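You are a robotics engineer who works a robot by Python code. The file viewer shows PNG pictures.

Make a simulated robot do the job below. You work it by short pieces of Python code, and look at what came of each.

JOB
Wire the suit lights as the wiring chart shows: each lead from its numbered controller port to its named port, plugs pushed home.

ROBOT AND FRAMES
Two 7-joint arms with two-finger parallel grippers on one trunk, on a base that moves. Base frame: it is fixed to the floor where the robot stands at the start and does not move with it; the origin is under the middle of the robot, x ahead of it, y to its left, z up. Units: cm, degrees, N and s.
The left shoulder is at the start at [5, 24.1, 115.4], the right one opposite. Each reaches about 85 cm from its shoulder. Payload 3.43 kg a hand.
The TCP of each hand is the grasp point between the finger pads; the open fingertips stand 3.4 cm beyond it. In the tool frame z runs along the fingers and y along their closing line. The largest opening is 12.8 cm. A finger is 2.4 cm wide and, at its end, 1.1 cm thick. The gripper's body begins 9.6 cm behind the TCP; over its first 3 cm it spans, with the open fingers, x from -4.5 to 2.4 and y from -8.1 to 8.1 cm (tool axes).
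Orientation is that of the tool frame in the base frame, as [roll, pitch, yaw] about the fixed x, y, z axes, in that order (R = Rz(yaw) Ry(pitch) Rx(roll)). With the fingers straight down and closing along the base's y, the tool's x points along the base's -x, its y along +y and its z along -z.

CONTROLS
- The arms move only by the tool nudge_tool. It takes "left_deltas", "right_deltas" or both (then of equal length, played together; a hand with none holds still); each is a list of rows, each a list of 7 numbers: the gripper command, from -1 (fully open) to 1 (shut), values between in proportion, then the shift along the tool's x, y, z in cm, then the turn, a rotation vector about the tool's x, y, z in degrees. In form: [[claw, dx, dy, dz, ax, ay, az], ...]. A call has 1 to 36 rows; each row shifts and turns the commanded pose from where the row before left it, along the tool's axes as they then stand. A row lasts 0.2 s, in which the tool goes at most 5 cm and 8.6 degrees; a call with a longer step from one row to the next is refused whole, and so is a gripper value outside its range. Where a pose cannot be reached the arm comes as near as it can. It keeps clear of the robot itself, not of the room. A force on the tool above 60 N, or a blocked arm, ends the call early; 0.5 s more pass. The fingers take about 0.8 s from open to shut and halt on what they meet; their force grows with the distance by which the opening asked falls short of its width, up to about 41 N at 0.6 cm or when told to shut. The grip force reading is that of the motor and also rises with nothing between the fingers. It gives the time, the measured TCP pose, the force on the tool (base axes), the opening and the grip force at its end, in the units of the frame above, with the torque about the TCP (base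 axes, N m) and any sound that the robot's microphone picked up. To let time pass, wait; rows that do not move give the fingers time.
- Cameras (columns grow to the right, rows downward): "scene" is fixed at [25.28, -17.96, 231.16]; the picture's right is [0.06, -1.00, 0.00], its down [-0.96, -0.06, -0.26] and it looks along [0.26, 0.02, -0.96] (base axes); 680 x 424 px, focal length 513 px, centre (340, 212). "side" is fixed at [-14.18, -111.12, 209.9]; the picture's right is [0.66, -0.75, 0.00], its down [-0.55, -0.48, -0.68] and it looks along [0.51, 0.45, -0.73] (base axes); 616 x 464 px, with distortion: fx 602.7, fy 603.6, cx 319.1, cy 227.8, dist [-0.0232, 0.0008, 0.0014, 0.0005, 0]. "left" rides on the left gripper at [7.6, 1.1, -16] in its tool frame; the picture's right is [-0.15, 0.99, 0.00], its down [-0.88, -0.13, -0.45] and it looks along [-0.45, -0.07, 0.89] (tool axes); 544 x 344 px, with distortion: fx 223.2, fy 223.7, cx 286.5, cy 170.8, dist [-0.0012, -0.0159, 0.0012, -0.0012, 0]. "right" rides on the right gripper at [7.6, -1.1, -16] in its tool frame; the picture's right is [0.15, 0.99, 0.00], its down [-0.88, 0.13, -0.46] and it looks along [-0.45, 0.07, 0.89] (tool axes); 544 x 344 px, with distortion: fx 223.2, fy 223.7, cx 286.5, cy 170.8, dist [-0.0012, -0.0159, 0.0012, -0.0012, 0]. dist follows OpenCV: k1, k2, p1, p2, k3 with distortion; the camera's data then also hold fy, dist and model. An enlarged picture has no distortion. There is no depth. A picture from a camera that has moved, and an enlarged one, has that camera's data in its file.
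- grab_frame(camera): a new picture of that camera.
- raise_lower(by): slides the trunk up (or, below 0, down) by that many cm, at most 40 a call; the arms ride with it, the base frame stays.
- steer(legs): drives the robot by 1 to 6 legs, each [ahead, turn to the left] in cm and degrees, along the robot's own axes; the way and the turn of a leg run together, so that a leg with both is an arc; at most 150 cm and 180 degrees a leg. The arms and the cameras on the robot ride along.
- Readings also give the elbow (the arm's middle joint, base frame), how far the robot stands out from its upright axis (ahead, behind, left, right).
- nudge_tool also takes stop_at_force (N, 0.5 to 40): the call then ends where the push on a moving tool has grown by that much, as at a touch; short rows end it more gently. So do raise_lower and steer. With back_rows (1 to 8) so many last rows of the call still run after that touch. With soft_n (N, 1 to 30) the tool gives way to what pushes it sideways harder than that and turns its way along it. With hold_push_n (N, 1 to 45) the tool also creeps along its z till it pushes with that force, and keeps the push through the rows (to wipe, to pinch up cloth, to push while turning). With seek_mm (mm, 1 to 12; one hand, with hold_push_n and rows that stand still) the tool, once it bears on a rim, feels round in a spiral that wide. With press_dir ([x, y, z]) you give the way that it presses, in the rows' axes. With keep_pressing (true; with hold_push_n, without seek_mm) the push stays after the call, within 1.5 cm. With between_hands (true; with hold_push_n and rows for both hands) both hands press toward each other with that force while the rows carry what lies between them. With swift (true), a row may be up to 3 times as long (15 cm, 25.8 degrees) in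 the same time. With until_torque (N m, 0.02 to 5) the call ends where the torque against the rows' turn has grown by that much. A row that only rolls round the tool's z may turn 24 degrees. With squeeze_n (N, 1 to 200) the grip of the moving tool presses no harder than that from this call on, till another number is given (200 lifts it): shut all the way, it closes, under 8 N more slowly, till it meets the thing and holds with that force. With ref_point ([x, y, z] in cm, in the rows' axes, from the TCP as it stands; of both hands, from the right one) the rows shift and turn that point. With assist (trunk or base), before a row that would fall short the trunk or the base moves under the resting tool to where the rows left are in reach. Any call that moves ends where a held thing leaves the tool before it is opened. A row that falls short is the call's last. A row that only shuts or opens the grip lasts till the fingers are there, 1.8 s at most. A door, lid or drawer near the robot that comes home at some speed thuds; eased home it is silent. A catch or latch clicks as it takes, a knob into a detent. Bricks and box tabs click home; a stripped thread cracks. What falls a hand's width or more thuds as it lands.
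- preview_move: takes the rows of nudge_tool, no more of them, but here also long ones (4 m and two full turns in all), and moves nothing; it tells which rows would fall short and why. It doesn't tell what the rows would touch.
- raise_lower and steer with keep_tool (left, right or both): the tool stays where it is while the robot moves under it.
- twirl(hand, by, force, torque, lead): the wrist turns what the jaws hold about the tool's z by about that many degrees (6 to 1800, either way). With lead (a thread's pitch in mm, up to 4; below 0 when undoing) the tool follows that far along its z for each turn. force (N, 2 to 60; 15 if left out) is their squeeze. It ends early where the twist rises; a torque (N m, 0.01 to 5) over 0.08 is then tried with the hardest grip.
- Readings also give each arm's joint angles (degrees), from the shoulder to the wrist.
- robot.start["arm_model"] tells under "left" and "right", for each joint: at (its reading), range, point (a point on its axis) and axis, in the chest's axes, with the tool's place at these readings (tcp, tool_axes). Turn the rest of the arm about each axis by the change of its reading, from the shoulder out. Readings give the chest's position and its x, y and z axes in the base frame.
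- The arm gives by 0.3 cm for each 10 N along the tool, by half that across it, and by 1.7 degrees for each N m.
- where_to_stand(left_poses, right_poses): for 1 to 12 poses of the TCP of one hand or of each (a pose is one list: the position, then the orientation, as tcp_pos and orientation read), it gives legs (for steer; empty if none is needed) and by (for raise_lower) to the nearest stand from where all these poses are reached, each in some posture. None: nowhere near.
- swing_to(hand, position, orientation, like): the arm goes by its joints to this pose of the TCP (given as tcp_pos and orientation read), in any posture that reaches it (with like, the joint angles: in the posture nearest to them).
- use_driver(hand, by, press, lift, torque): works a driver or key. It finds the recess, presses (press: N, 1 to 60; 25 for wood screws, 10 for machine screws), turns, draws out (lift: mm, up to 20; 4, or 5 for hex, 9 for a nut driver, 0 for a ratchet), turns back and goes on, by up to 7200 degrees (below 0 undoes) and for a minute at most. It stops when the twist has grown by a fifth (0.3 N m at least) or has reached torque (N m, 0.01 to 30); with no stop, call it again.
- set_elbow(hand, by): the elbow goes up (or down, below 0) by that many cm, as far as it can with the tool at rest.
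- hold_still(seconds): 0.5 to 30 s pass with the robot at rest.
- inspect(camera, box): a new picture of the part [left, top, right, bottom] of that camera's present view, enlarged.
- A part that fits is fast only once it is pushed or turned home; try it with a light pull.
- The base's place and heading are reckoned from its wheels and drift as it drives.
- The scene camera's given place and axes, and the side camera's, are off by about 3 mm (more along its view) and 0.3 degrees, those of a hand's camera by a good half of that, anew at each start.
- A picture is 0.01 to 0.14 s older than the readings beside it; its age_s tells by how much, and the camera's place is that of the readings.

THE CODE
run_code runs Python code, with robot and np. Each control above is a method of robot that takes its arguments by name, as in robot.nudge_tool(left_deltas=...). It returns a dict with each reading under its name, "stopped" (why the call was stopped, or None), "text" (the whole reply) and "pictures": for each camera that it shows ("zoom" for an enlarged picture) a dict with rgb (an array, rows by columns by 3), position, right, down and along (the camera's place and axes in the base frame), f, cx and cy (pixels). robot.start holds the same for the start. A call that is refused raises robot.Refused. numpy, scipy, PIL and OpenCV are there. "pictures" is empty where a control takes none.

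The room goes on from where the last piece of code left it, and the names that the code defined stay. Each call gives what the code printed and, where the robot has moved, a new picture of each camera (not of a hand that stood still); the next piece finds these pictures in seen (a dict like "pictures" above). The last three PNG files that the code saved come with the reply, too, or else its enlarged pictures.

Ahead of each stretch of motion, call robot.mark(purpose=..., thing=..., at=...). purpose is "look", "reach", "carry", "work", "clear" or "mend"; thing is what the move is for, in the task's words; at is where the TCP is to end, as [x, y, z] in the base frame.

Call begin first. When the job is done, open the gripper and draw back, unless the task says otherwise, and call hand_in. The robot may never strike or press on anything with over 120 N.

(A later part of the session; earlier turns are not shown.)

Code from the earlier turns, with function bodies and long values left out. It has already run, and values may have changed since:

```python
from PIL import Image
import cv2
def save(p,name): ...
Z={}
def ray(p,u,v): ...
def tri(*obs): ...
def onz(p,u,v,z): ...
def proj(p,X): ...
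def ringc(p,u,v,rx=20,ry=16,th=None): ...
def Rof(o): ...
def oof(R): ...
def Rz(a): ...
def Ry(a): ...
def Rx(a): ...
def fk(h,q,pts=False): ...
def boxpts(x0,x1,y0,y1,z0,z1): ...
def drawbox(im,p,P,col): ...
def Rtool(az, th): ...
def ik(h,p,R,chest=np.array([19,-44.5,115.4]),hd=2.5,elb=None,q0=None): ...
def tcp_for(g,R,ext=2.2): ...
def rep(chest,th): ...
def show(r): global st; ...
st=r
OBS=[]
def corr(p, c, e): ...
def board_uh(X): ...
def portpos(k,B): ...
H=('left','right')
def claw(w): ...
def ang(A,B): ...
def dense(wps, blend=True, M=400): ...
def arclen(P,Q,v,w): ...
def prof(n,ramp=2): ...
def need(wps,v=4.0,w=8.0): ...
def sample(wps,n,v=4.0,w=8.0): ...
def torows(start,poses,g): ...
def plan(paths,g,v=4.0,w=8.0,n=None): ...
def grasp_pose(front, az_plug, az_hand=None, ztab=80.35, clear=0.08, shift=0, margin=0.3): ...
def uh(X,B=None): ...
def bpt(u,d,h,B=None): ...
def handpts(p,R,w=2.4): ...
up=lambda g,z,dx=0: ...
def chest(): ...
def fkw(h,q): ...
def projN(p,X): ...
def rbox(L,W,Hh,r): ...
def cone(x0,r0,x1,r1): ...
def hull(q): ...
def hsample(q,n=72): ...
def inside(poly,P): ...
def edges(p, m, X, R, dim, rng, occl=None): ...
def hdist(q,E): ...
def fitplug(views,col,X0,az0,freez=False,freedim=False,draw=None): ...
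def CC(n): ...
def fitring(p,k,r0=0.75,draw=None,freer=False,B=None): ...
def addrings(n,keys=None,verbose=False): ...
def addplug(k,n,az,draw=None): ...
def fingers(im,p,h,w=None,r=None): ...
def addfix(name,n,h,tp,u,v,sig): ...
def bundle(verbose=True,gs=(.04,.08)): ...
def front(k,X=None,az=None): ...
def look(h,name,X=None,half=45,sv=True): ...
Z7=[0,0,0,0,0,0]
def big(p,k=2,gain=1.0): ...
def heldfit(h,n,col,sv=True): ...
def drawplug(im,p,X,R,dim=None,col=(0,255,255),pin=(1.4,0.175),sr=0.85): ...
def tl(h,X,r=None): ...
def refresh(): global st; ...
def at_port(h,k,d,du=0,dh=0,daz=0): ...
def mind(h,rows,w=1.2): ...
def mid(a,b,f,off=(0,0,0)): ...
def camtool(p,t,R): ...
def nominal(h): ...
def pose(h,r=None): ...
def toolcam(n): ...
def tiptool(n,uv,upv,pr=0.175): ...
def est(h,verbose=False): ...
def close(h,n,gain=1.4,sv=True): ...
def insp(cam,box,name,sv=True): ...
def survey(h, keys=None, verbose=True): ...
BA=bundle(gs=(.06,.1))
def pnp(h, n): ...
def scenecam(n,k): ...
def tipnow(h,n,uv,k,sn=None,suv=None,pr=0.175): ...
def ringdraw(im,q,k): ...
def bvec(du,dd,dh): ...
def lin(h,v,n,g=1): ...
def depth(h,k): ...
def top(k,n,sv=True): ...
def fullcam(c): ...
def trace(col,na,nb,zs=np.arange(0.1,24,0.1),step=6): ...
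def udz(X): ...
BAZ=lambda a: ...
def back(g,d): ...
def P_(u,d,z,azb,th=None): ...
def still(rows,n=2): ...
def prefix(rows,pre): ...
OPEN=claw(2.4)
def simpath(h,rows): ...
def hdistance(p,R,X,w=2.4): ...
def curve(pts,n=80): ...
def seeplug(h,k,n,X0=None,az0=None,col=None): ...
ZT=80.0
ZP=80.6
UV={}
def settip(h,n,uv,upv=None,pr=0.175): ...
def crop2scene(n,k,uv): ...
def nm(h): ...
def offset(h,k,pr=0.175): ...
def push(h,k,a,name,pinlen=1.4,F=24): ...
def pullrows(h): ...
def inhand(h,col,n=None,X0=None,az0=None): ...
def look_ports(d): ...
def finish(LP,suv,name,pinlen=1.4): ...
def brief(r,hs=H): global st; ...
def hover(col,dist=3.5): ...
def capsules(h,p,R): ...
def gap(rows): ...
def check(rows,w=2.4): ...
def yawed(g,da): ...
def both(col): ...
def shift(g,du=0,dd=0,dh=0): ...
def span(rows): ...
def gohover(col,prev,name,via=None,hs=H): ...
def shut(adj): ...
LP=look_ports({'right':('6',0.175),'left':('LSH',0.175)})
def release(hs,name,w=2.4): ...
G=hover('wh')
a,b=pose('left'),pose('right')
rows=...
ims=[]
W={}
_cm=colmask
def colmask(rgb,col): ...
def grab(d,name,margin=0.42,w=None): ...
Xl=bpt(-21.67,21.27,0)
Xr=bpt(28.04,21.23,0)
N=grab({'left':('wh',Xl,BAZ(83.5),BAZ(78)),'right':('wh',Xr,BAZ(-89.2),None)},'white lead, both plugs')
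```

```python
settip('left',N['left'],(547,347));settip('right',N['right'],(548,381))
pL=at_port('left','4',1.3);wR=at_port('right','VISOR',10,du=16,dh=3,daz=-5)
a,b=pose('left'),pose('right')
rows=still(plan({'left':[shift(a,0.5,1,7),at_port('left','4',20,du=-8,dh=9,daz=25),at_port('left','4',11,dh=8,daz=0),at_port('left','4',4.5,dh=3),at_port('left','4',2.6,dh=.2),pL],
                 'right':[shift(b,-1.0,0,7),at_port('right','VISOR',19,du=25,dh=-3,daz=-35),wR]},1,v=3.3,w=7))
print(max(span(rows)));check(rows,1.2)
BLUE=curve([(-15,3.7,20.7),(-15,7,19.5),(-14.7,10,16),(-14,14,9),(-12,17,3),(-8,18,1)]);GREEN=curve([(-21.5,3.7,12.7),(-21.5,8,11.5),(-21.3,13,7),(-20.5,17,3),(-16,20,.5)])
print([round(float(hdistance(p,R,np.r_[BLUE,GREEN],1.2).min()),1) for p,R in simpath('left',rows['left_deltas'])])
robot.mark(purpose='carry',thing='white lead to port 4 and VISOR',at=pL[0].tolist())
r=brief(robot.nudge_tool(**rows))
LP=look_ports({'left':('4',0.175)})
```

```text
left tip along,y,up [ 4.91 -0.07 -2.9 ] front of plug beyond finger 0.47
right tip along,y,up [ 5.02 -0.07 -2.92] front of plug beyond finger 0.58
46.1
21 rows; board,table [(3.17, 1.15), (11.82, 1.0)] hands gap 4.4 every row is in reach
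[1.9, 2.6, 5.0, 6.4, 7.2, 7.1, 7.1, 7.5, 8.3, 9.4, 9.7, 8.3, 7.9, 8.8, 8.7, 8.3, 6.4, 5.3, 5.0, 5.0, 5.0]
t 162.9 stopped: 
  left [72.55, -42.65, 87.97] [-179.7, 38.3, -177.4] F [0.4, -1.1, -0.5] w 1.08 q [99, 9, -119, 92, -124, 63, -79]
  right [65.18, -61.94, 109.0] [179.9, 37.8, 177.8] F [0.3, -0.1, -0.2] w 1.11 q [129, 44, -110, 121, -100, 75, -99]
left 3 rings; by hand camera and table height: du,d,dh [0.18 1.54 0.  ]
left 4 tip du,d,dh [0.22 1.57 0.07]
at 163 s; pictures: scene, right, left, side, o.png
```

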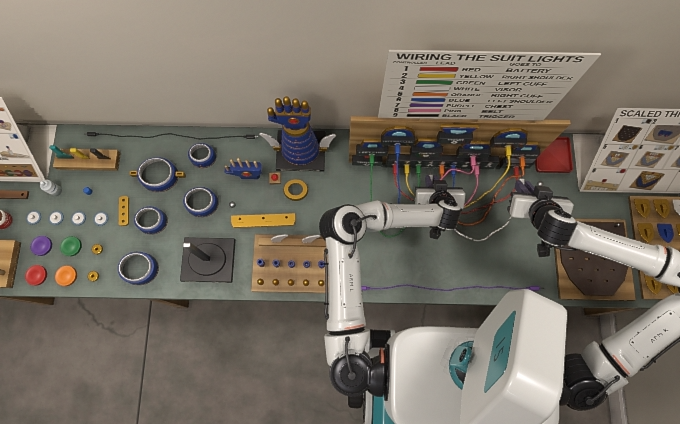

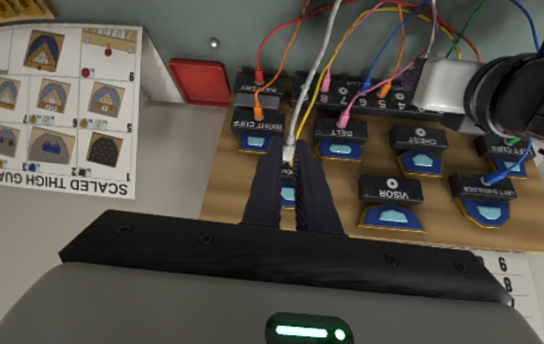

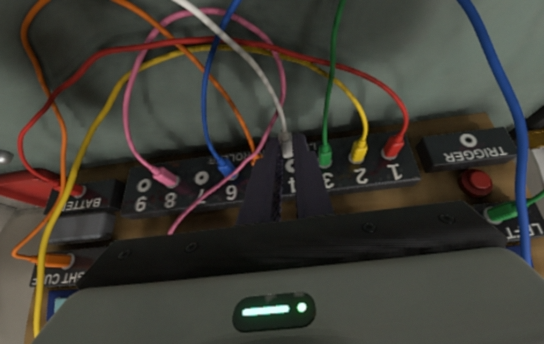

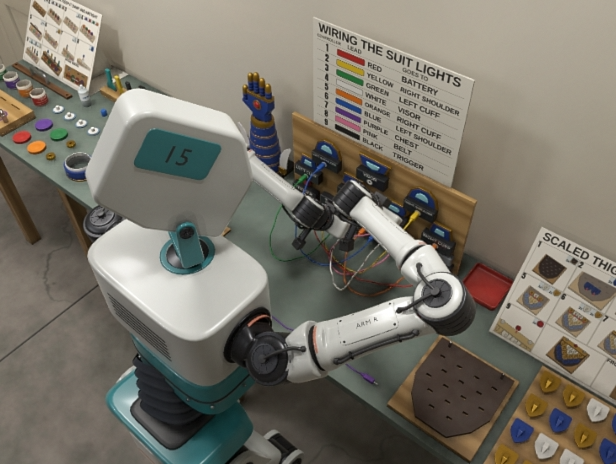

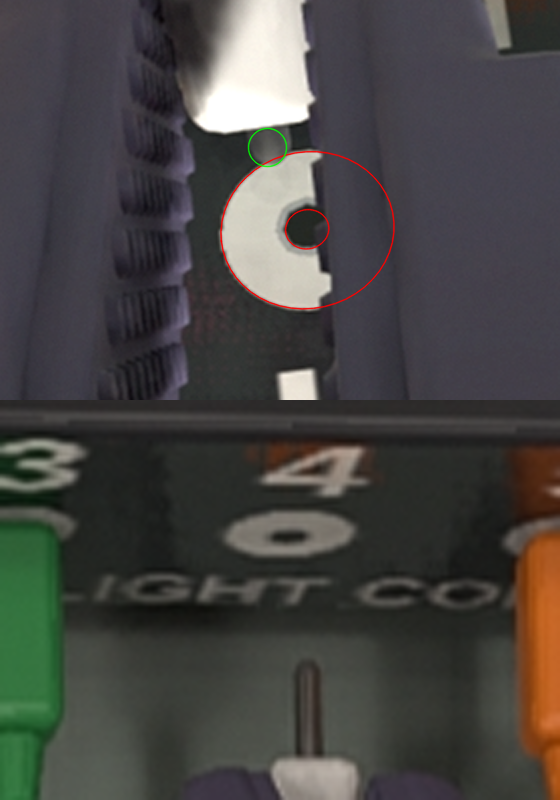

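```python
UV['left']=(549,345)
print(finish(LP,{'left':(308,272)},'white lead'))
```

```text
left 3 rings; by hand camera and table height: du,d,dh [0.16 1.57 0.  ]
   with the scene camera [0.17 1.68 0.06] [0.01, 0.01] tip along,y,up [ 4.76 -0.04 -2.84] before [ 4.88 -0.05 -2.9 ]
t 164.0 stopped: 
left 3 rings; by hand camera and table height: du,d,dh [0.01 0.23 0.03]
t 167.1 stopped: stopped in row 13 (left hand): the force on the tool changed by as much as 
  left [75.66, -42.26, 87.82] [179.4, 37.0, -177.2] F [-5.6, 2.9, 1.8] w 1.08 q [98, 8, -118, 83, -120, 60, -87]
  > heard: snap
left 4 tip du,d,dh [-0.03 -1.4  -0.07]
t 168.0 stopped: 
  left [75.61, -42.22, 87.77] [179.9, 37.8, -177.2] F [1.1, 2.5, -2.6] w 1.08 q [98, 8, -118, 84, -121, 60, -86]
left 4 tip du,d,dh [-0.1  -1.39 -0.07]
True
at 168 s; pictures: scene, left, side, o.png
```

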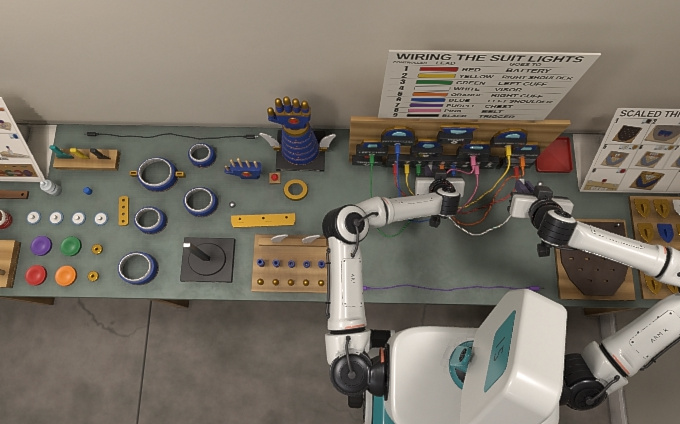

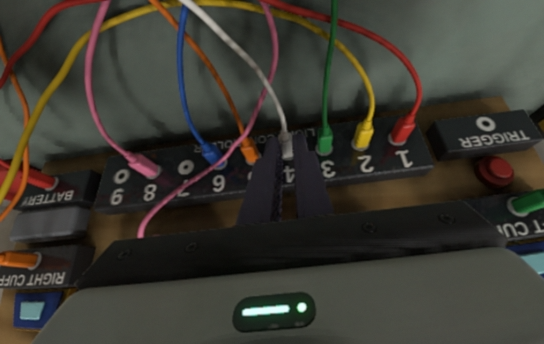

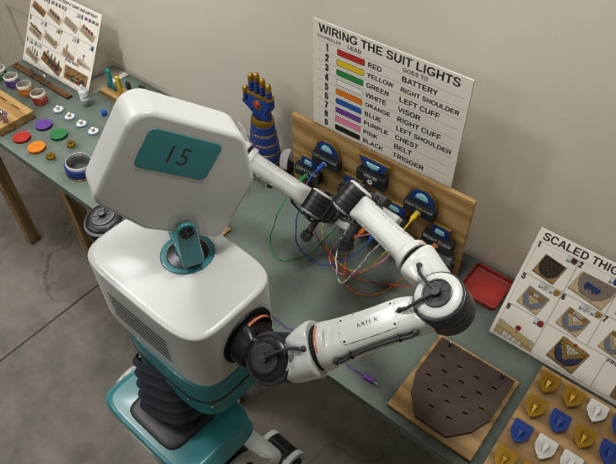

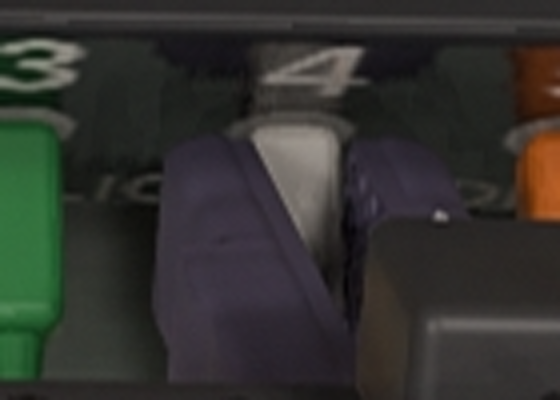

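```python
G=hover('pu');a,b=pose('left'),pose('right');pR=at_port('right','VISOR',1.3)
WL=[a,back(a,7),P_(-6,22,16,10),yawed(up(G['left'],9),-20),up(G['left'],3)];n=need(WL,3.6,7.5)
L=torows(a,sample(WL,n,3.6,7.5),OPEN)
WR=[b,at_port('right','VISOR',5,du=1,dh=.7),pR];m=need(WR,2.4,7);print(n,m)
Rr=[[1]+Z7]*(n-m)+torows(b,sample(WR,m,2.4,7),1)
rows=still({'left_deltas':L,'right_deltas':Rr});check(rows)
print([round(float(hdistance(p,R,np.r_[BLUE,GREEN],2.4).min()),1) for p,R in simpath('left',rows['left_deltas'])])
release(['left'],'white lead',2.2)
robot.mark(purpose='carry',thing='white lead to VISOR',at=pR[0].tolist())
r=brief(robot.nudge_tool(**rows))
LP=look_ports({'right':('VISOR',0.175)})
```

```text
19 11
21 rows; board,table [(1.04, 3.1), (3.28, 22.26)] hands gap 7.9 every row is in reach
[4.8, 5.5, 7.5, 7.2, 7.0, 7.1, 8.5, 9.3, 10.1, 10.5, 11.6, 13.1, 14.0, 15.3, 17.0, 17.0, 16.3, 15.7, 15.4, 15.4, 15.4]
t 168.9 stopped: 
t 173.2 stopped: 
  left [41.29, -25.78, 86.15] [-179.6, 37.8, -87.1] F [0.4, -0.8, 0.5] w 2.38 q [102, 12, -124, 126, -84, 93, 21]
  right [72.85, -45.71, 105.53] [179.6, 38.1, -177.2] F [-0.4, -0.7, 0.3] w 1.08 q [117, 13, -109, 93, -102, 69, -98]
right 5 rings; by hand camera and table height: du,d,dh [-0.04  1.37 -0.08]
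right VISOR tip du,d,dh [-0.08  1.37 -0.19]
at 173 s; pictures: scene, right, left, side, o.png
```

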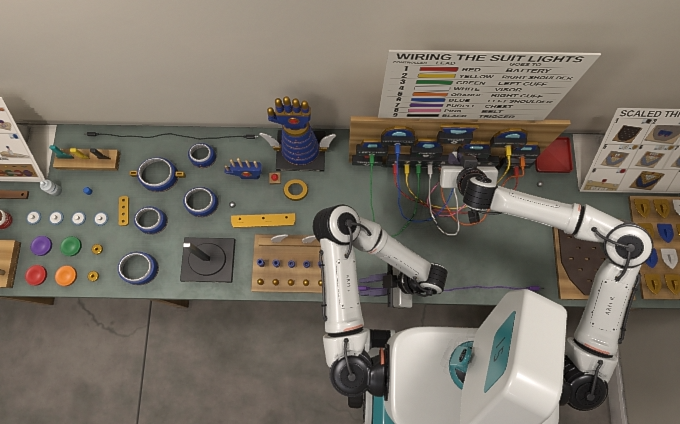

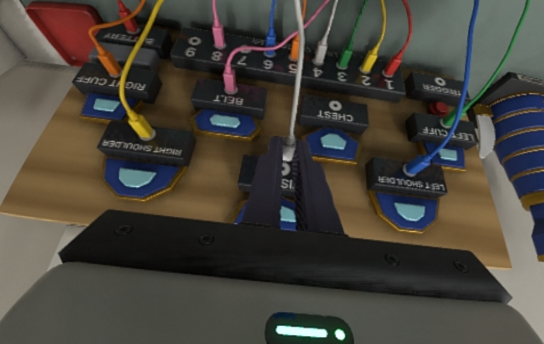

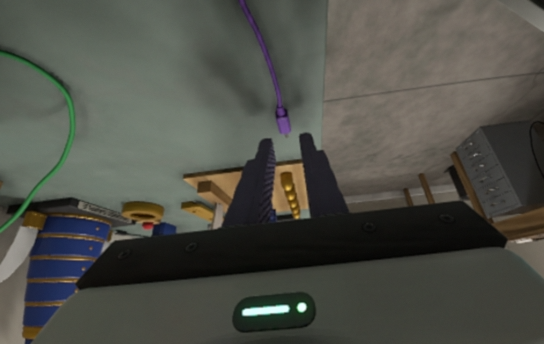

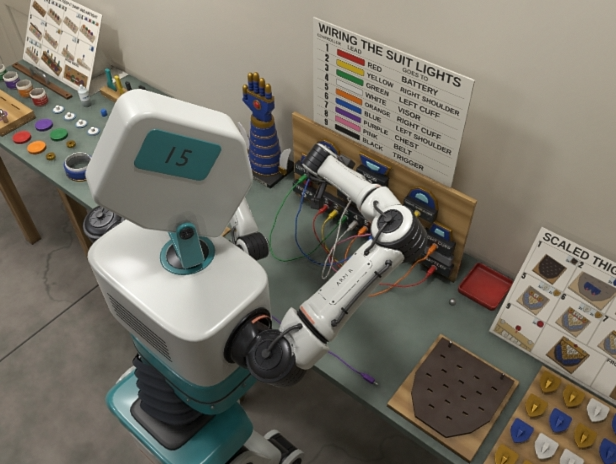

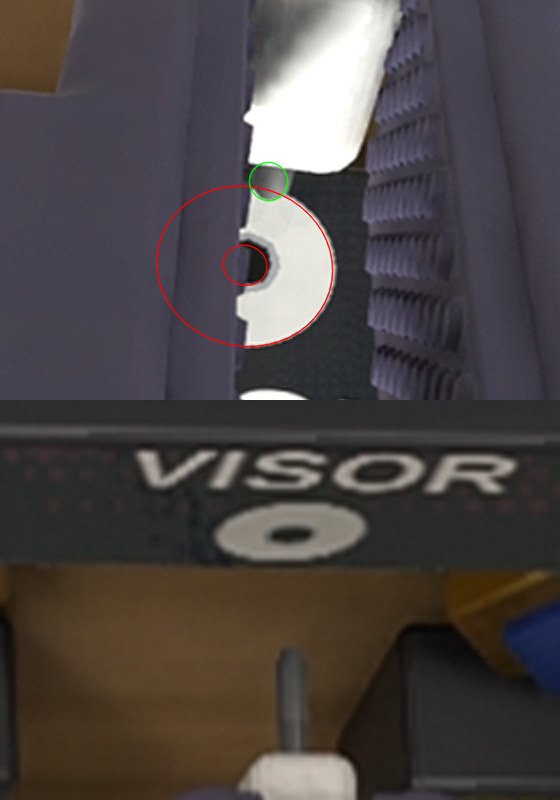

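```python
UV['right']=(551,381)
ok=finish(LP,{'right':(290,261)},'white lead');assert ok
import shutil;shutil.copy('o.png','seat.png')
b=pose('right')
rows=still(plan({'right':[back(b,6),P_(15,18,25,-20),yawed(up(G['right'],10),20),up(G['right'],3)]},OPEN,v=3.8,w=7.5),1);check(rows)
release(['right'],'white lead')
robot.mark(purpose='reach',thing='purple lead, right plug',at=G['right'][0].tolist())
r=brief(robot.nudge_tool(**rows))
N=grab(both('pu'),'purple lead, both plugs')
insp('scene',[340,120,570,262],'s31');
```

```text
right 5 rings; by hand camera and table height: du,d,dh [-0.06  1.38 -0.08]
   with the scene camera [-0.05  1.34 -0.09] [0.012, 0.012] tip along,y,up [ 5.05 -0.04 -2.94] before [ 5.01 -0.05 -2.92]
t 174.3 stopped: 
right 3 rings; by hand camera and table height: du,d,dh [0.14 0.38 0.06]
t 177.3 stopped: stopped in row 13 (right hand): the force on the tool changed by as much as
  right [75.57, -45.74, 105.69] [-179.5, 37.0, -177.2] F [-4.9, -2.1, 0.9] w 1.08 q [115, 11, -108, 84, -100, 68, -105]
  > heard: snap
right VISOR tip du,d,dh [-0.04 -1.39 -0.13]
t 178.1 stopped: 
  right [75.63, -45.58, 105.57] [179.8, 37.9, -177.5] F [-0.8, -0.2, 0.1] w 1.08 q [115, 12, -108, 86, -101, 68, -103]
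right VISOR tip du,d,dh [-0.08 -1.44 -0.12]
19 rows; board,table [(1.34, 3.1)] hands gap 7.4 right hand would fall short: row 14 (row 14: joint 4 at its end (1 is at the shoulder); short by 1.2 cm and 2.0 degrees; another posture of the arm reaches the last pose; with assist the robot looks for a place from which the rows are in reach)
Traceback (most recent call last):
  File "code84", line 6, in <module>
    rows=still(plan({'right':[back(b,6),P_(15,18,25,-20),yawed(up(G['right'],10),20),up(G['right'],3)]},OPEN,v=3.8,w=7.5),1);check(rows)
                                                                                                                             ~~~~~^^^^^^
  File "code63", line 15, in check
    assert 'every row' in t and gap(rows)>2
           ^^^^^^^^^^^^^^^^^^^^^^^^^^^^^^^^
AssertionError
at 178 s; pictures: scene, right, side, o.png, seat.png
```

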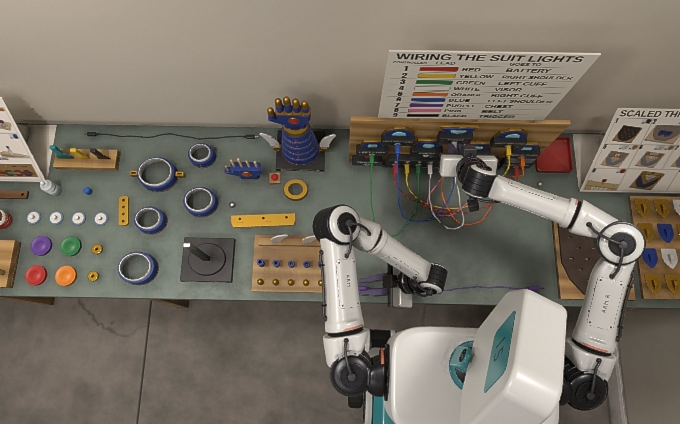

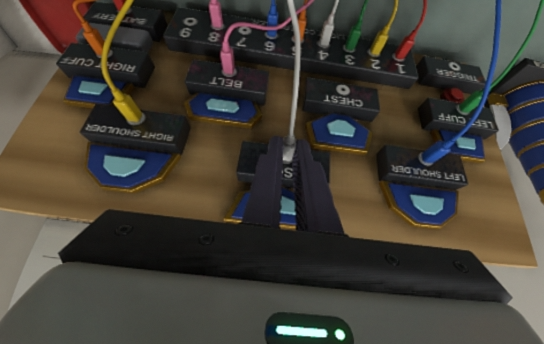

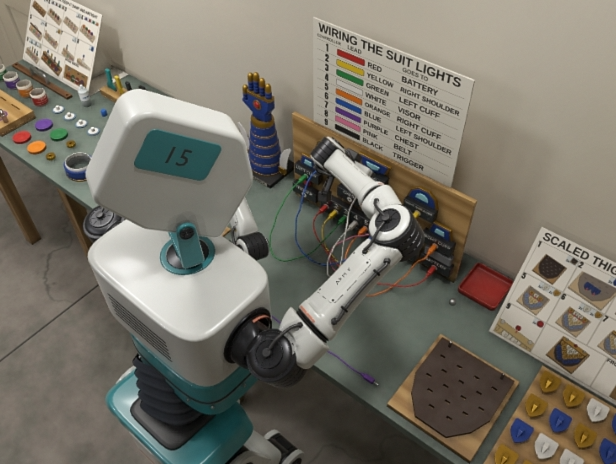

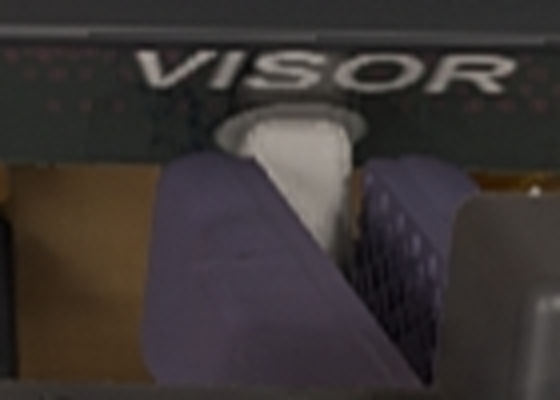

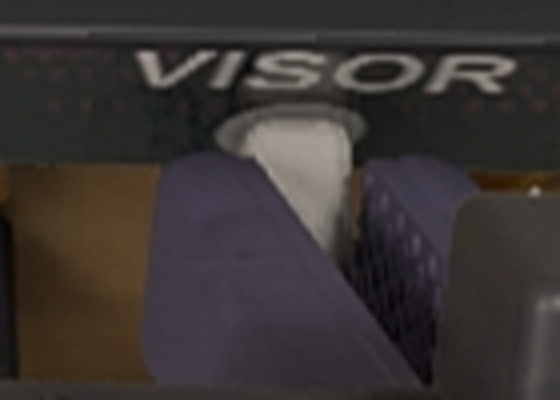

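```python
rows=still(plan({'right':[back(b,6),P_(17,19,24,-45),yawed(up(G['right'],9),4),up(G['right'],3)]},OPEN,v=3.8,w=7.5),1);check(rows)
release(['right'],'white lead')
robot.mark(purpose='reach',thing='purple lead, right plug',at=G['right'][0].tolist())
r=brief(robot.nudge_tool(**rows))
N=grab(both('pu'),'purple lead, both plugs')
insp('scene',[340,120,570,262],'s31');
```

```text
18 rows; board,table [(1.33, 3.1)] hands gap 5.9 every row is in reach
t 178.9 stopped: 
t 182.7 stopped: 
  left [41.31, -25.79, 86.16] [-179.6, 37.7, -87.2] F [0.2, -1.6, -0.3] w 2.38 q [102, 12, -124, 126, -85, 93, 21]
  right [44.89, -71.92, 86.65] [-179.9, 38.4, 92.9] F [0.9, 0.0, -0.6] w 2.48 q [107, 26, -132, 131, -94, 92, 10]
puL u,d [-23.59  36.74] az_b 90.5 moved [-0.   -0.07] err 0.95 59
puR u,d [26.42 35.84] az_b -88.8 moved [-0.03  0.26] err 0.38 60
t 183.9 stopped: 
  left [41.68, -26.07, 83.63] [-179.8, 37.7, -86.7] F [0.6, 0.0, 0.2] w 2.38 q [98, 10, -126, 123, -88, 92, 22]
  right [44.43, -71.65, 83.62] [-179.9, 37.9, 93.9] F [-0.3, 0.6, 0.0] w 2.48 q [102, 24, -134, 130, -99, 90, 12]
left before closing: front beyond finger 0.69 y 0.08 yaw 0.1 tips above table 0.2 err 0.86 59
right before closing: front beyond finger 0.36 y 0.12 yaw 0.7 tips above table 0.2 err 1.19 59
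t 184.7 stopped: 
  left [41.68, -26.07, 83.62] [-179.7, 37.8, -86.7] F [-0.4, -0.2, -0.4] w 1.06 q [98, 10, -126, 123, -88, 92, 22]
  right [44.28, -71.74, 83.64] [-179.8, 37.9, 93.9] F [-0.3, -0.8, 1.0] w 1.1 q [102, 24, -134, 130, -99, 90, 12]
closed
at 185 s; pictures: scene, right, left, side, o.png, s31.png
```

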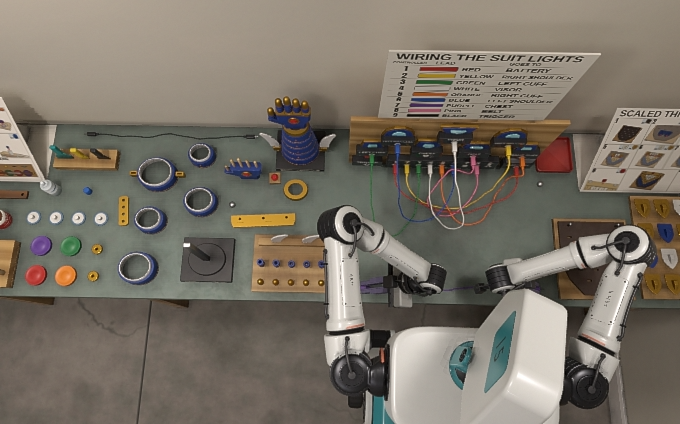

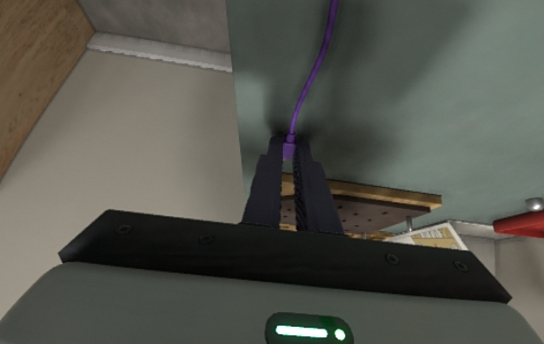

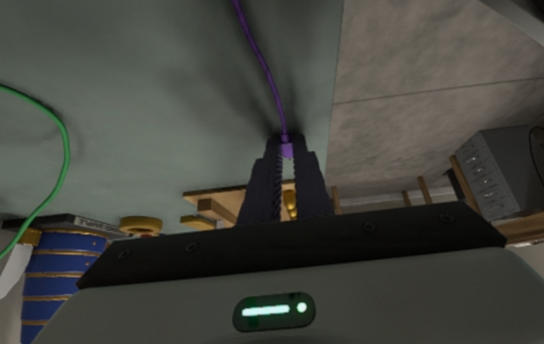

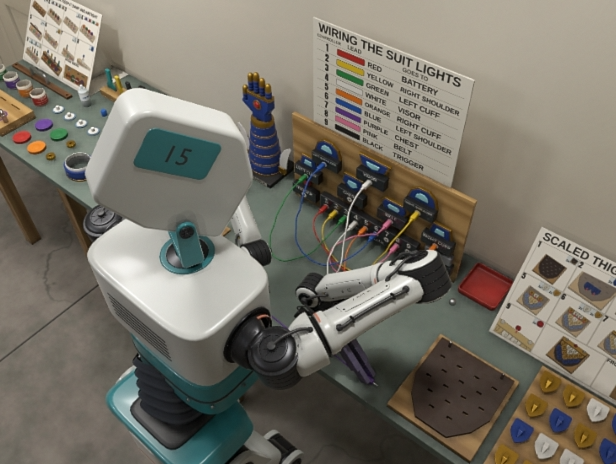

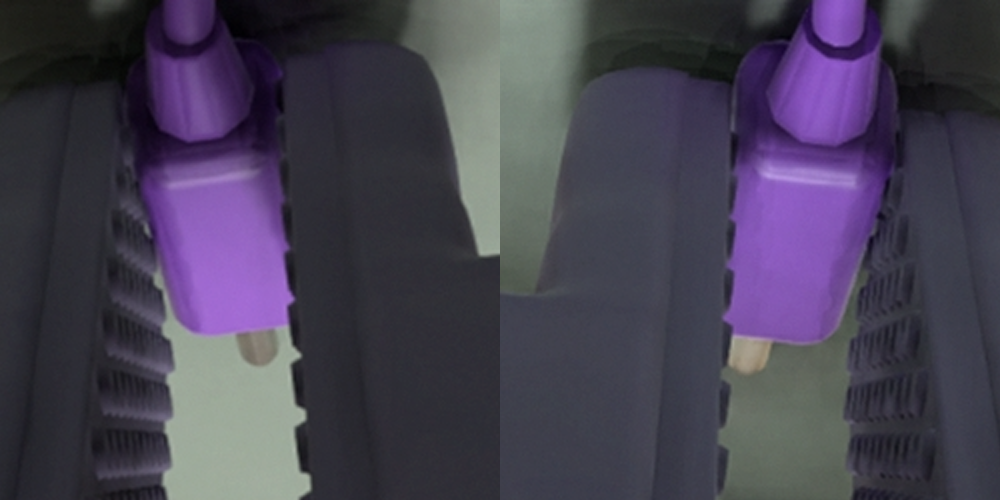

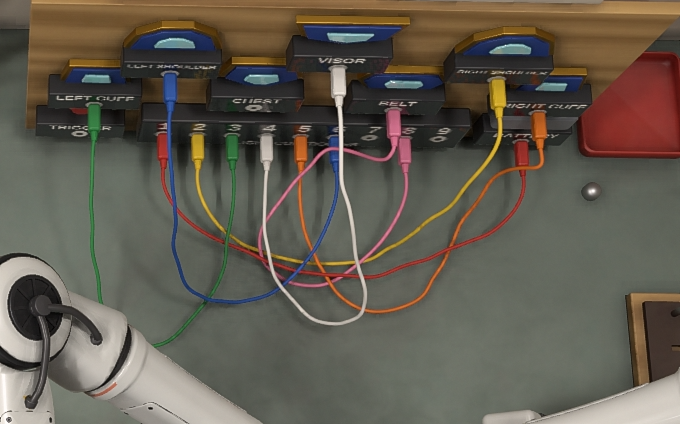

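```python
settip('left',N['left'],(559,346));settip('right',N['right'],(548,356))
pR=at_port('right','7',1.3);wL=at_port('left','CHEST',16,du=-7,dh=3,daz=8)
a,b=pose('left'),pose('right')
rows=still(plan({'left':[shift(a,0.5,-1,7),at_port('left','CHEST',22,du=-15,dh=3,daz=45),wL],
                 'right':[shift(b,-1.0,-2,7),at_port('right','7',22,du=13,dh=8,daz=-45),at_port('right','7',13,dh=3,daz=-3),at_port('right','7',5,dh=.6),pR]},1,v=3.3,w=7))
print(max(span(rows)));check(rows,1.2)
print([round(float(hdistance(p,R,np.r_[BLUE,GREEN],1.2).min()),1) for p,R in simpath('left',rows['left_deltas'])])
robot.mark(purpose='carry',thing='purple lead to port 7 and CHEST',at=pR[0].tolist())
r=brief(robot.nudge_tool(**rows))
LP=look_ports({'right':('7',0.175)});insp('scene',[400,130,520,220],'s32');
```

```text
left tip along,y,up [ 5.1   0.02 -2.99] front of plug beyond finger 0.66
right tip along,y,up [ 4.69 -0.11 -2.98] front of plug beyond finger 0.25
46.2
22 rows; board,table [(17.8, 1.0), (2.95, 1.2)] hands gap 2.0 every row is in reach
Traceback (most recent call last):
  File "code86", line 7, in <module>
    print(max(span(rows)));check(rows,1.2)
                           ~~~~~^^^^^^^^^^
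  File "code63", line 15, in check
    assert 'every row' in t and gap(rows)>2
           ^^^^^^^^^^^^^^^^^^^^^^^^^^^^^^^^
AssertionError
at 185 s; pictures: scene, side
```

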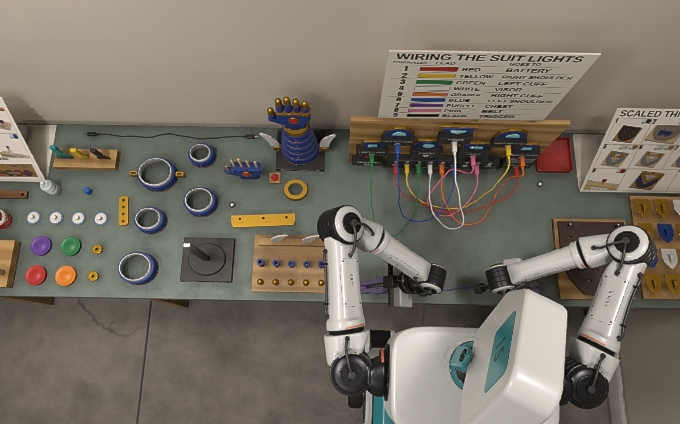

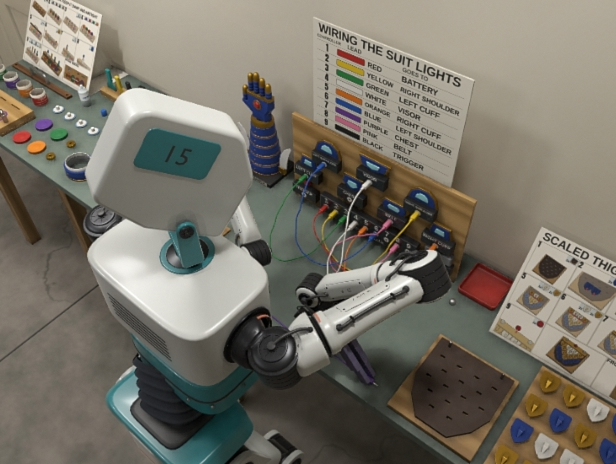

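```python
rows=still(plan({'left':[shift(a,0.5,-1,6),at_port('left','CHEST',23,du=-16,dh=2,daz=35),wL],
                 'right':[shift(b,-0.8,-2,6),at_port('right','7',22,du=15,dh=8,daz=-38),at_port('right','7',13,dh=3,daz=-3),at_port('right','7',5,dh=.6),pR]},1,v=3.3,w=7))
print(max(span(rows)));check(rows,1.2)
print([round(float(hdistance(p,R,np.r_[BLUE,GREEN],1.2).min()),1) for p,R in simpath('left',rows['left_deltas'])])
robot.mark(purpose='carry',thing='purple lead to port 7 and CHEST',at=pR[0].tolist())
r=brief(robot.nudge_tool(**rows))
LP=look_ports({'right':('7',0.175)});insp('scene',[400,130,520,220],'s32');
```

```text
46.2
22 rows; board,table [(17.8, 0.98), (2.95, 1.17)] hands gap 4.7 every row is in reach
[14.5, 15.1, 15.6, 15.7, 15.2, 14.7, 14.3, 14.0, 13.8, 13.7, 13.7, 13.8, 13.4, 12.6, 11.2, 9.9, 8.9, 8.2, 7.8, 7.5, 7.5, 7.5]
t 189.2 stopped: 
  left [57.64, -34.35, 98.63] [179.8, 37.9, -169.3] F [0.7, 0.2, 0.0] w 1.08 q [120, 25, -113, 132, -111, 81, -62]
  right [73.37, -52.66, 88.22] [179.6, 38.3, -177.2] F [-0.2, 0.0, -0.1] w 1.09 q [106, 19, -126, 100, -125, 54, -82]
right 1 rings; by hand camera and table height: du,d,dh [-0.16  1.47  0.26]
right 7 tip du,d,dh [-0.14  1.5   0.17]
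at 189 s; pictures: scene, right, left, side, o.png, s32.png
```

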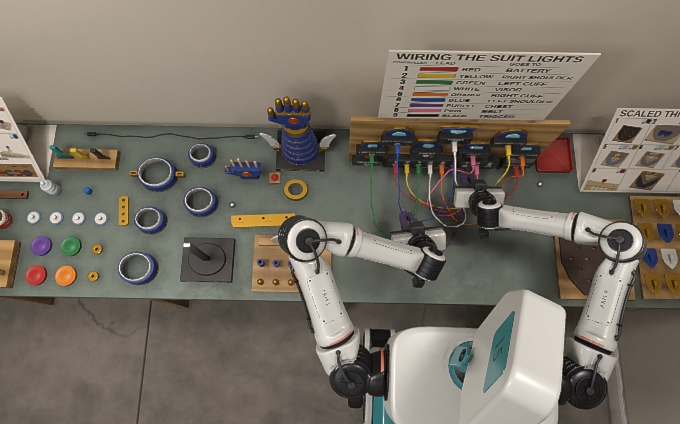

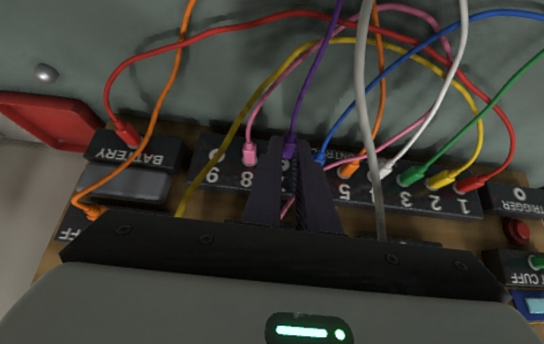

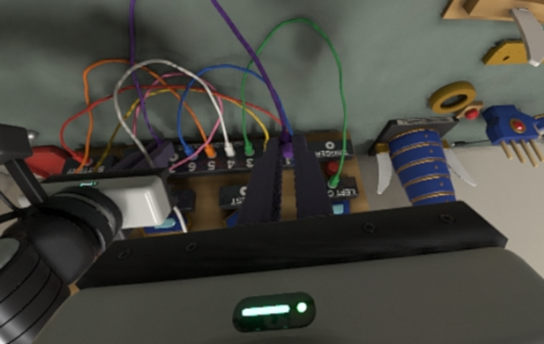

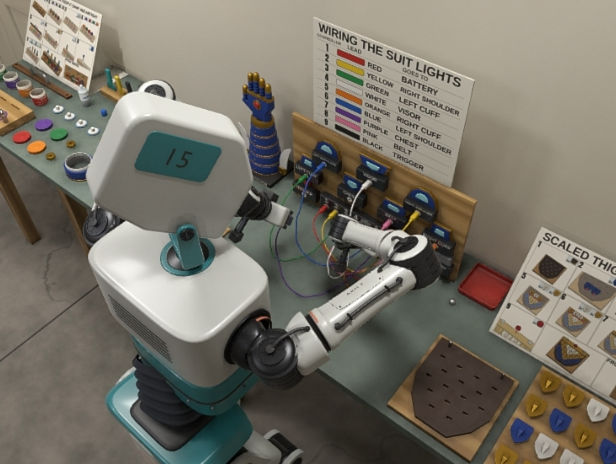

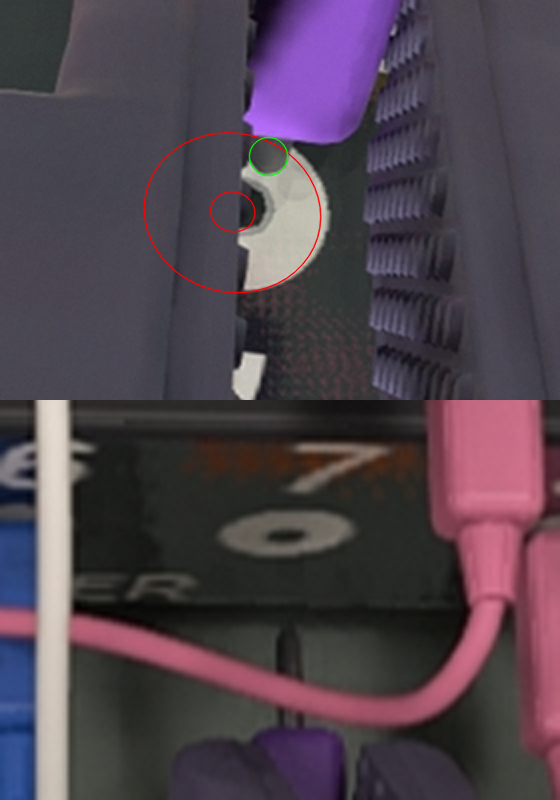

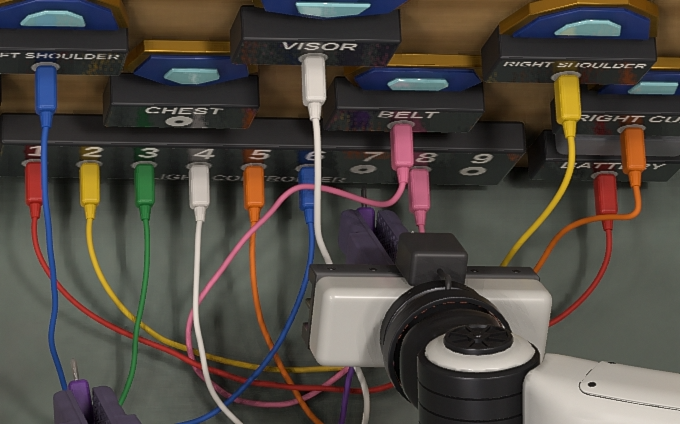

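```python
def addtarget(n,k):
    o=fitring(CC(n),k,r0=0.812)
    if o and o['e']<0.012 and np.abs(o['duh']).max()<0.35:
        OBS.append((k,n,*o['uv'],0.6));print('  own ring',o['duh'].round(2),o['n'],round(o['e'],3))
    else: print('  own ring not used',o and (o['duh'],o['n'],o['e']))
def offset(h,k,pr=0.175):
    survey(h,verbose=False);n=nm(h);close(h,n,sv=False);addtarget(n,k);return tipnow(h,n,UV[h],k,pr=pr)
def look_ports(d):
    ims=[];out={}
    for h,(k,pr) in d.items():
        survey(h,verbose=False);n=nm(h);close(h,n,sv=False);addtarget(n,k);a=tipnow(h,n,UV[h],k,pr=pr);depth(h,k)
        im,q=big(pnp(h,n)[0],2,1.3);ringdraw(im,q,k);cv2.circle(im,tuple(int(x) for x in UV[h]),int(pr*112),(0,255,0),1,cv2.LINE_AA)
        sn=nm('scene');ims.append(np.vstack([im[200:600,280:840],top(k,sn,False)]));out[h]=(n,sn,k,pr,a)
    Image.fromarray(np.hstack(ims)).save('o.png');return out
UV['right']=(550,355)
LP=look_ports({'right':('7',0.175)})
```

```text
own ring [-0.04 -0.13] 18 0.003
right 3 rings; by hand camera and table height: du,d,dh [-0.12  1.52  0.3 ]
right 7 tip du,d,dh [-0.14  1.5   0.17]
at 189 s; pictures: o.png
```

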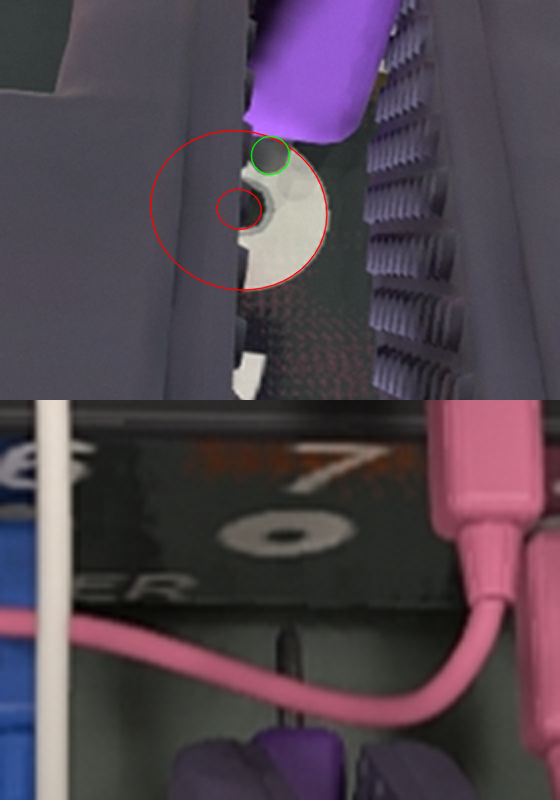

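```python
ok=finish(LP,{'right':(289,237)},'purple lead');print(ok)
close('right','r23')
```

```text
right 3 rings; by hand camera and table height: du,d,dh [-0.12  1.52  0.3 ]
   with the scene camera [-0.11  1.28  0.19] [0.023, 0.023] tip along,y,up [ 4.9  -0.09 -3.11] before [ 4.66 -0.1  -2.98]
t 190.3 stopped: 
  own ring [ 0.   -0.06] 18 0.003
right 2 rings; by hand camera and table height: du,d,dh [-0.02  0.31  0.1 ]
t 193.4 stopped: stopped in row 13 (right hand): the force on the tool changed by as much as
  right [76.09, -52.61, 87.98] [-179.9, 37.8, -177.1] F [-7.0, -1.8, 5.8] w 1.09 q [104, 17, -126, 92, -121, 51, -88]
  > heard: snap
right 7 tip du,d,dh [ 0.08 -1.6  -0.19]
t 194.3 stopped: 
  right [76.16, -52.61, 87.94] [179.7, 38.4, -177.6] F [1.7, -1.9, 2.0] w 1.09 q [104, 18, -126, 93, -123, 51, -86]
right 7 tip du,d,dh [ 0.   -1.46 -0.15]
True
at 194 s; pictures: scene, right, side, o.png, r23.png
```

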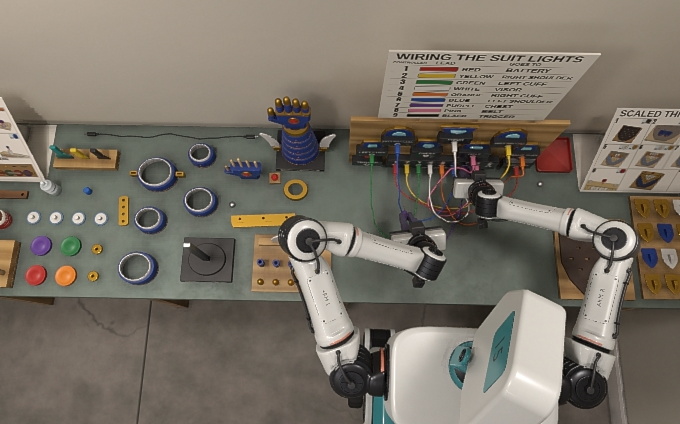

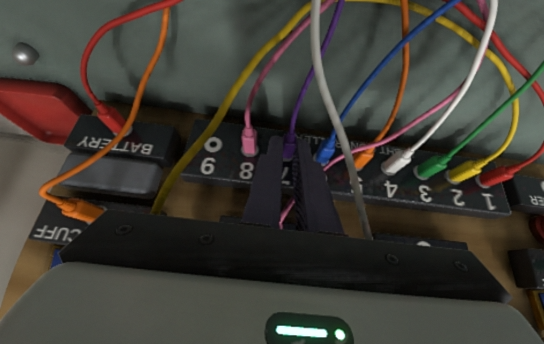

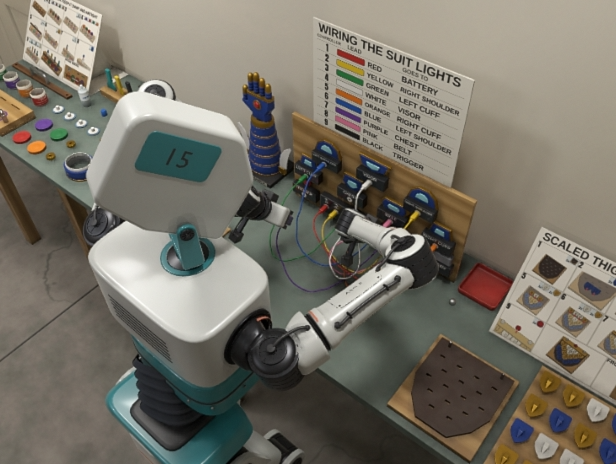

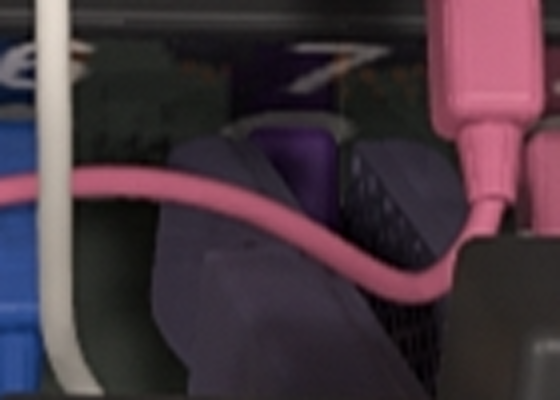

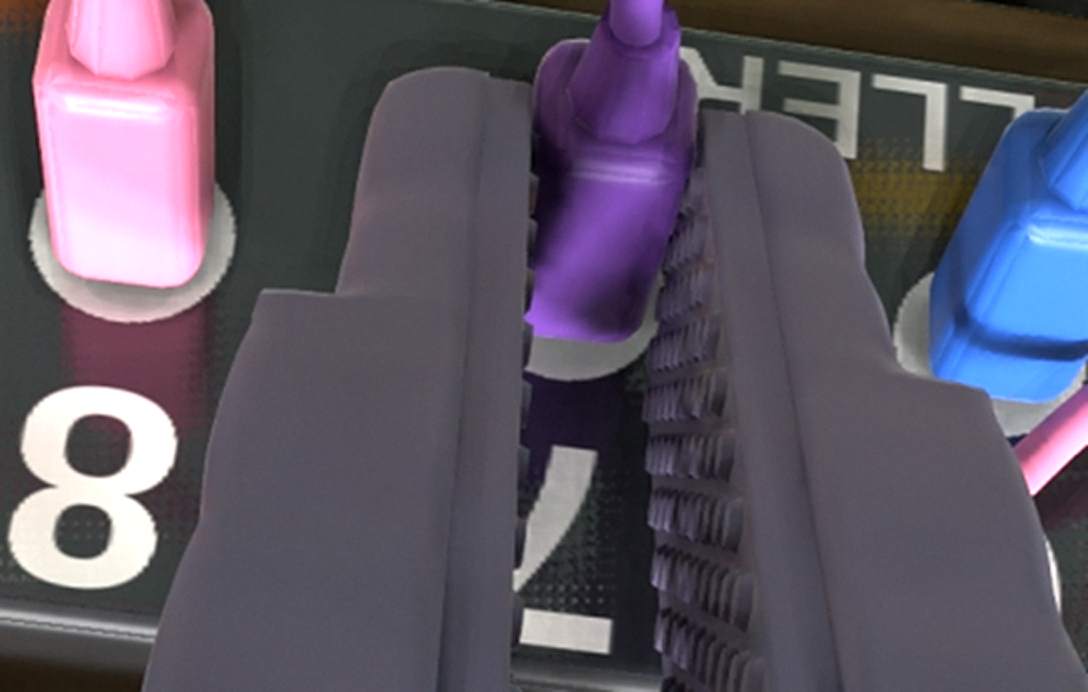

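```python
sB,d5=CC('sB'),CC('d5')
for nme,a_,b_ in [('black pen top',(70,228),(85,80)),('yellow pen top',(8,228),(51,57)),('thumb',(483,279),(342,276)),('f1',(499,260),(355,242)),('f2',(521,257),(369,242)),('f3',(547,260),(387,258)),('f4',(573,264),(409,279)),
   ('blade tip',(587,177),(479,223)),('blkL',(66,178),(138,99)),('blkR',(558,186),(483,286)),('small ring top centre',(402,233),(320,233)),('ring lug',(341,300),(232,254))]:
    X,e=tri((sB,*a_),(d5,*b_));print(nme,udz(X).round(1),e)
print('back edge',[udz(onz(sB,u,v,ZT)).round(1).tolist() for u,v in[(50,149),(300,153),(640,158)]])
print('back edge side',[udz(onz(d5,u,v,ZT)).round(1).tolist() for u,v in[(130,77),(300,170),(470,258)]])
Sc=dict(CC('sB'));print('cable',[udz(onz(sB,u,v,ZT+.2)).round(1).tolist() for u,v in[(100,179),(160,185),(220,187),(260,185),(305,178),(350,184),(400,191),(460,190),(520,186)]])
print('big ring',[udz(onz(sB,u,v,ZT+4)).round(1).tolist() for u,v in[(212,295),(265,250),(320,295)]],'holder',[udz(onz(sB,u,v,ZT+3)).round(1).tolist() for u,v in[(147,226),(141,290)]])
insp('scene',[20,110,133,181],'s33');insp('scene',[170,110,283,181],'s34');insp('scene',[0,215,400,424],'s35')
print('front edge',[udz(onz(CC('s35'),u,v,ZT)).round(1).tolist() for u,v in[(100,135),(400,143)]]);print('chest',udz(np.array(st['chest position'])).round(1),st['stands out'])
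for u,v in [(440,343),(218,166)]: print('foot',udz(onz(CC('d8'),u,v,0)).round(1))
```

```text
black pen top [-103.    -0.8   10.4] [0.016, 0.016]
yellow pen top [-108.7   -0.8   10.7] [0.264, 0.264]
thumb [-64.4   2.3   7. ] [0.023, 0.023]
f1 [-61.8   2.2  12.1] [0.048, 0.048]
f2 [-59.5   2.4  13.3] [0.009, 0.009]
f3 [-57.2   2.5  12.7] [0.062, 0.062]
f4 [-55.    2.3  11.3] [0.018, 0.018]
blade tip [-53.9  -5.7  13.2] [0.006, 0.006]
blkL [-109.4  -10.2    0.6] [0.014, 0.014]
blkR [-59.  -10.    0.8] [0.094, 0.094]
small ring top centre [-73.4  -3.2   4.4] [0.117, 0.117]
ring lug [-79.1   3.3   3. ] [0.012, 0.012]
back edge [[-111.8, -13.6, 0.0], [-86.0, -13.6, 0.0], [-50.9, -13.7, 0.0]]
back edge side [[-114.0, -12.9, 0.0], [-87.4, -12.6, 0.0], [-63.8, -12.9, 0.0]]
cable [[-106.1, -10.3, 0.2], [-99.9, -9.7, 0.2], [-93.7, -9.6, 0.2], [-89.6, -9.9, 0.2], [-85.1, -10.8, 0.2], [-80.4, -10.2, 0.2], [-75.2, -9.5, 0.2], [-69.1, -9.8, 0.2], [-63.0, -10.3, 0.2]]
big ring [[-91.5, 3.4, 4.0], [-86.8, -1.4, 4.0], [-80.9, 3.2, 4.0]] holder [[-99.3, -4.1, 3.0], [-99.0, 2.7, 3.0]]
front edge [[-113.8, 28.3, 0.0], [-61.2, 28.7, 0.0]]
chest [-3.2 64.2 35.5] [64.0, 28.0, 42.0, 38.9]
foot [-27.5  36.8 -80. ]
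foot [-97.1  36.9 -80. ]
at 194 s; pictures: s33.png, s34.png, s35.png
```

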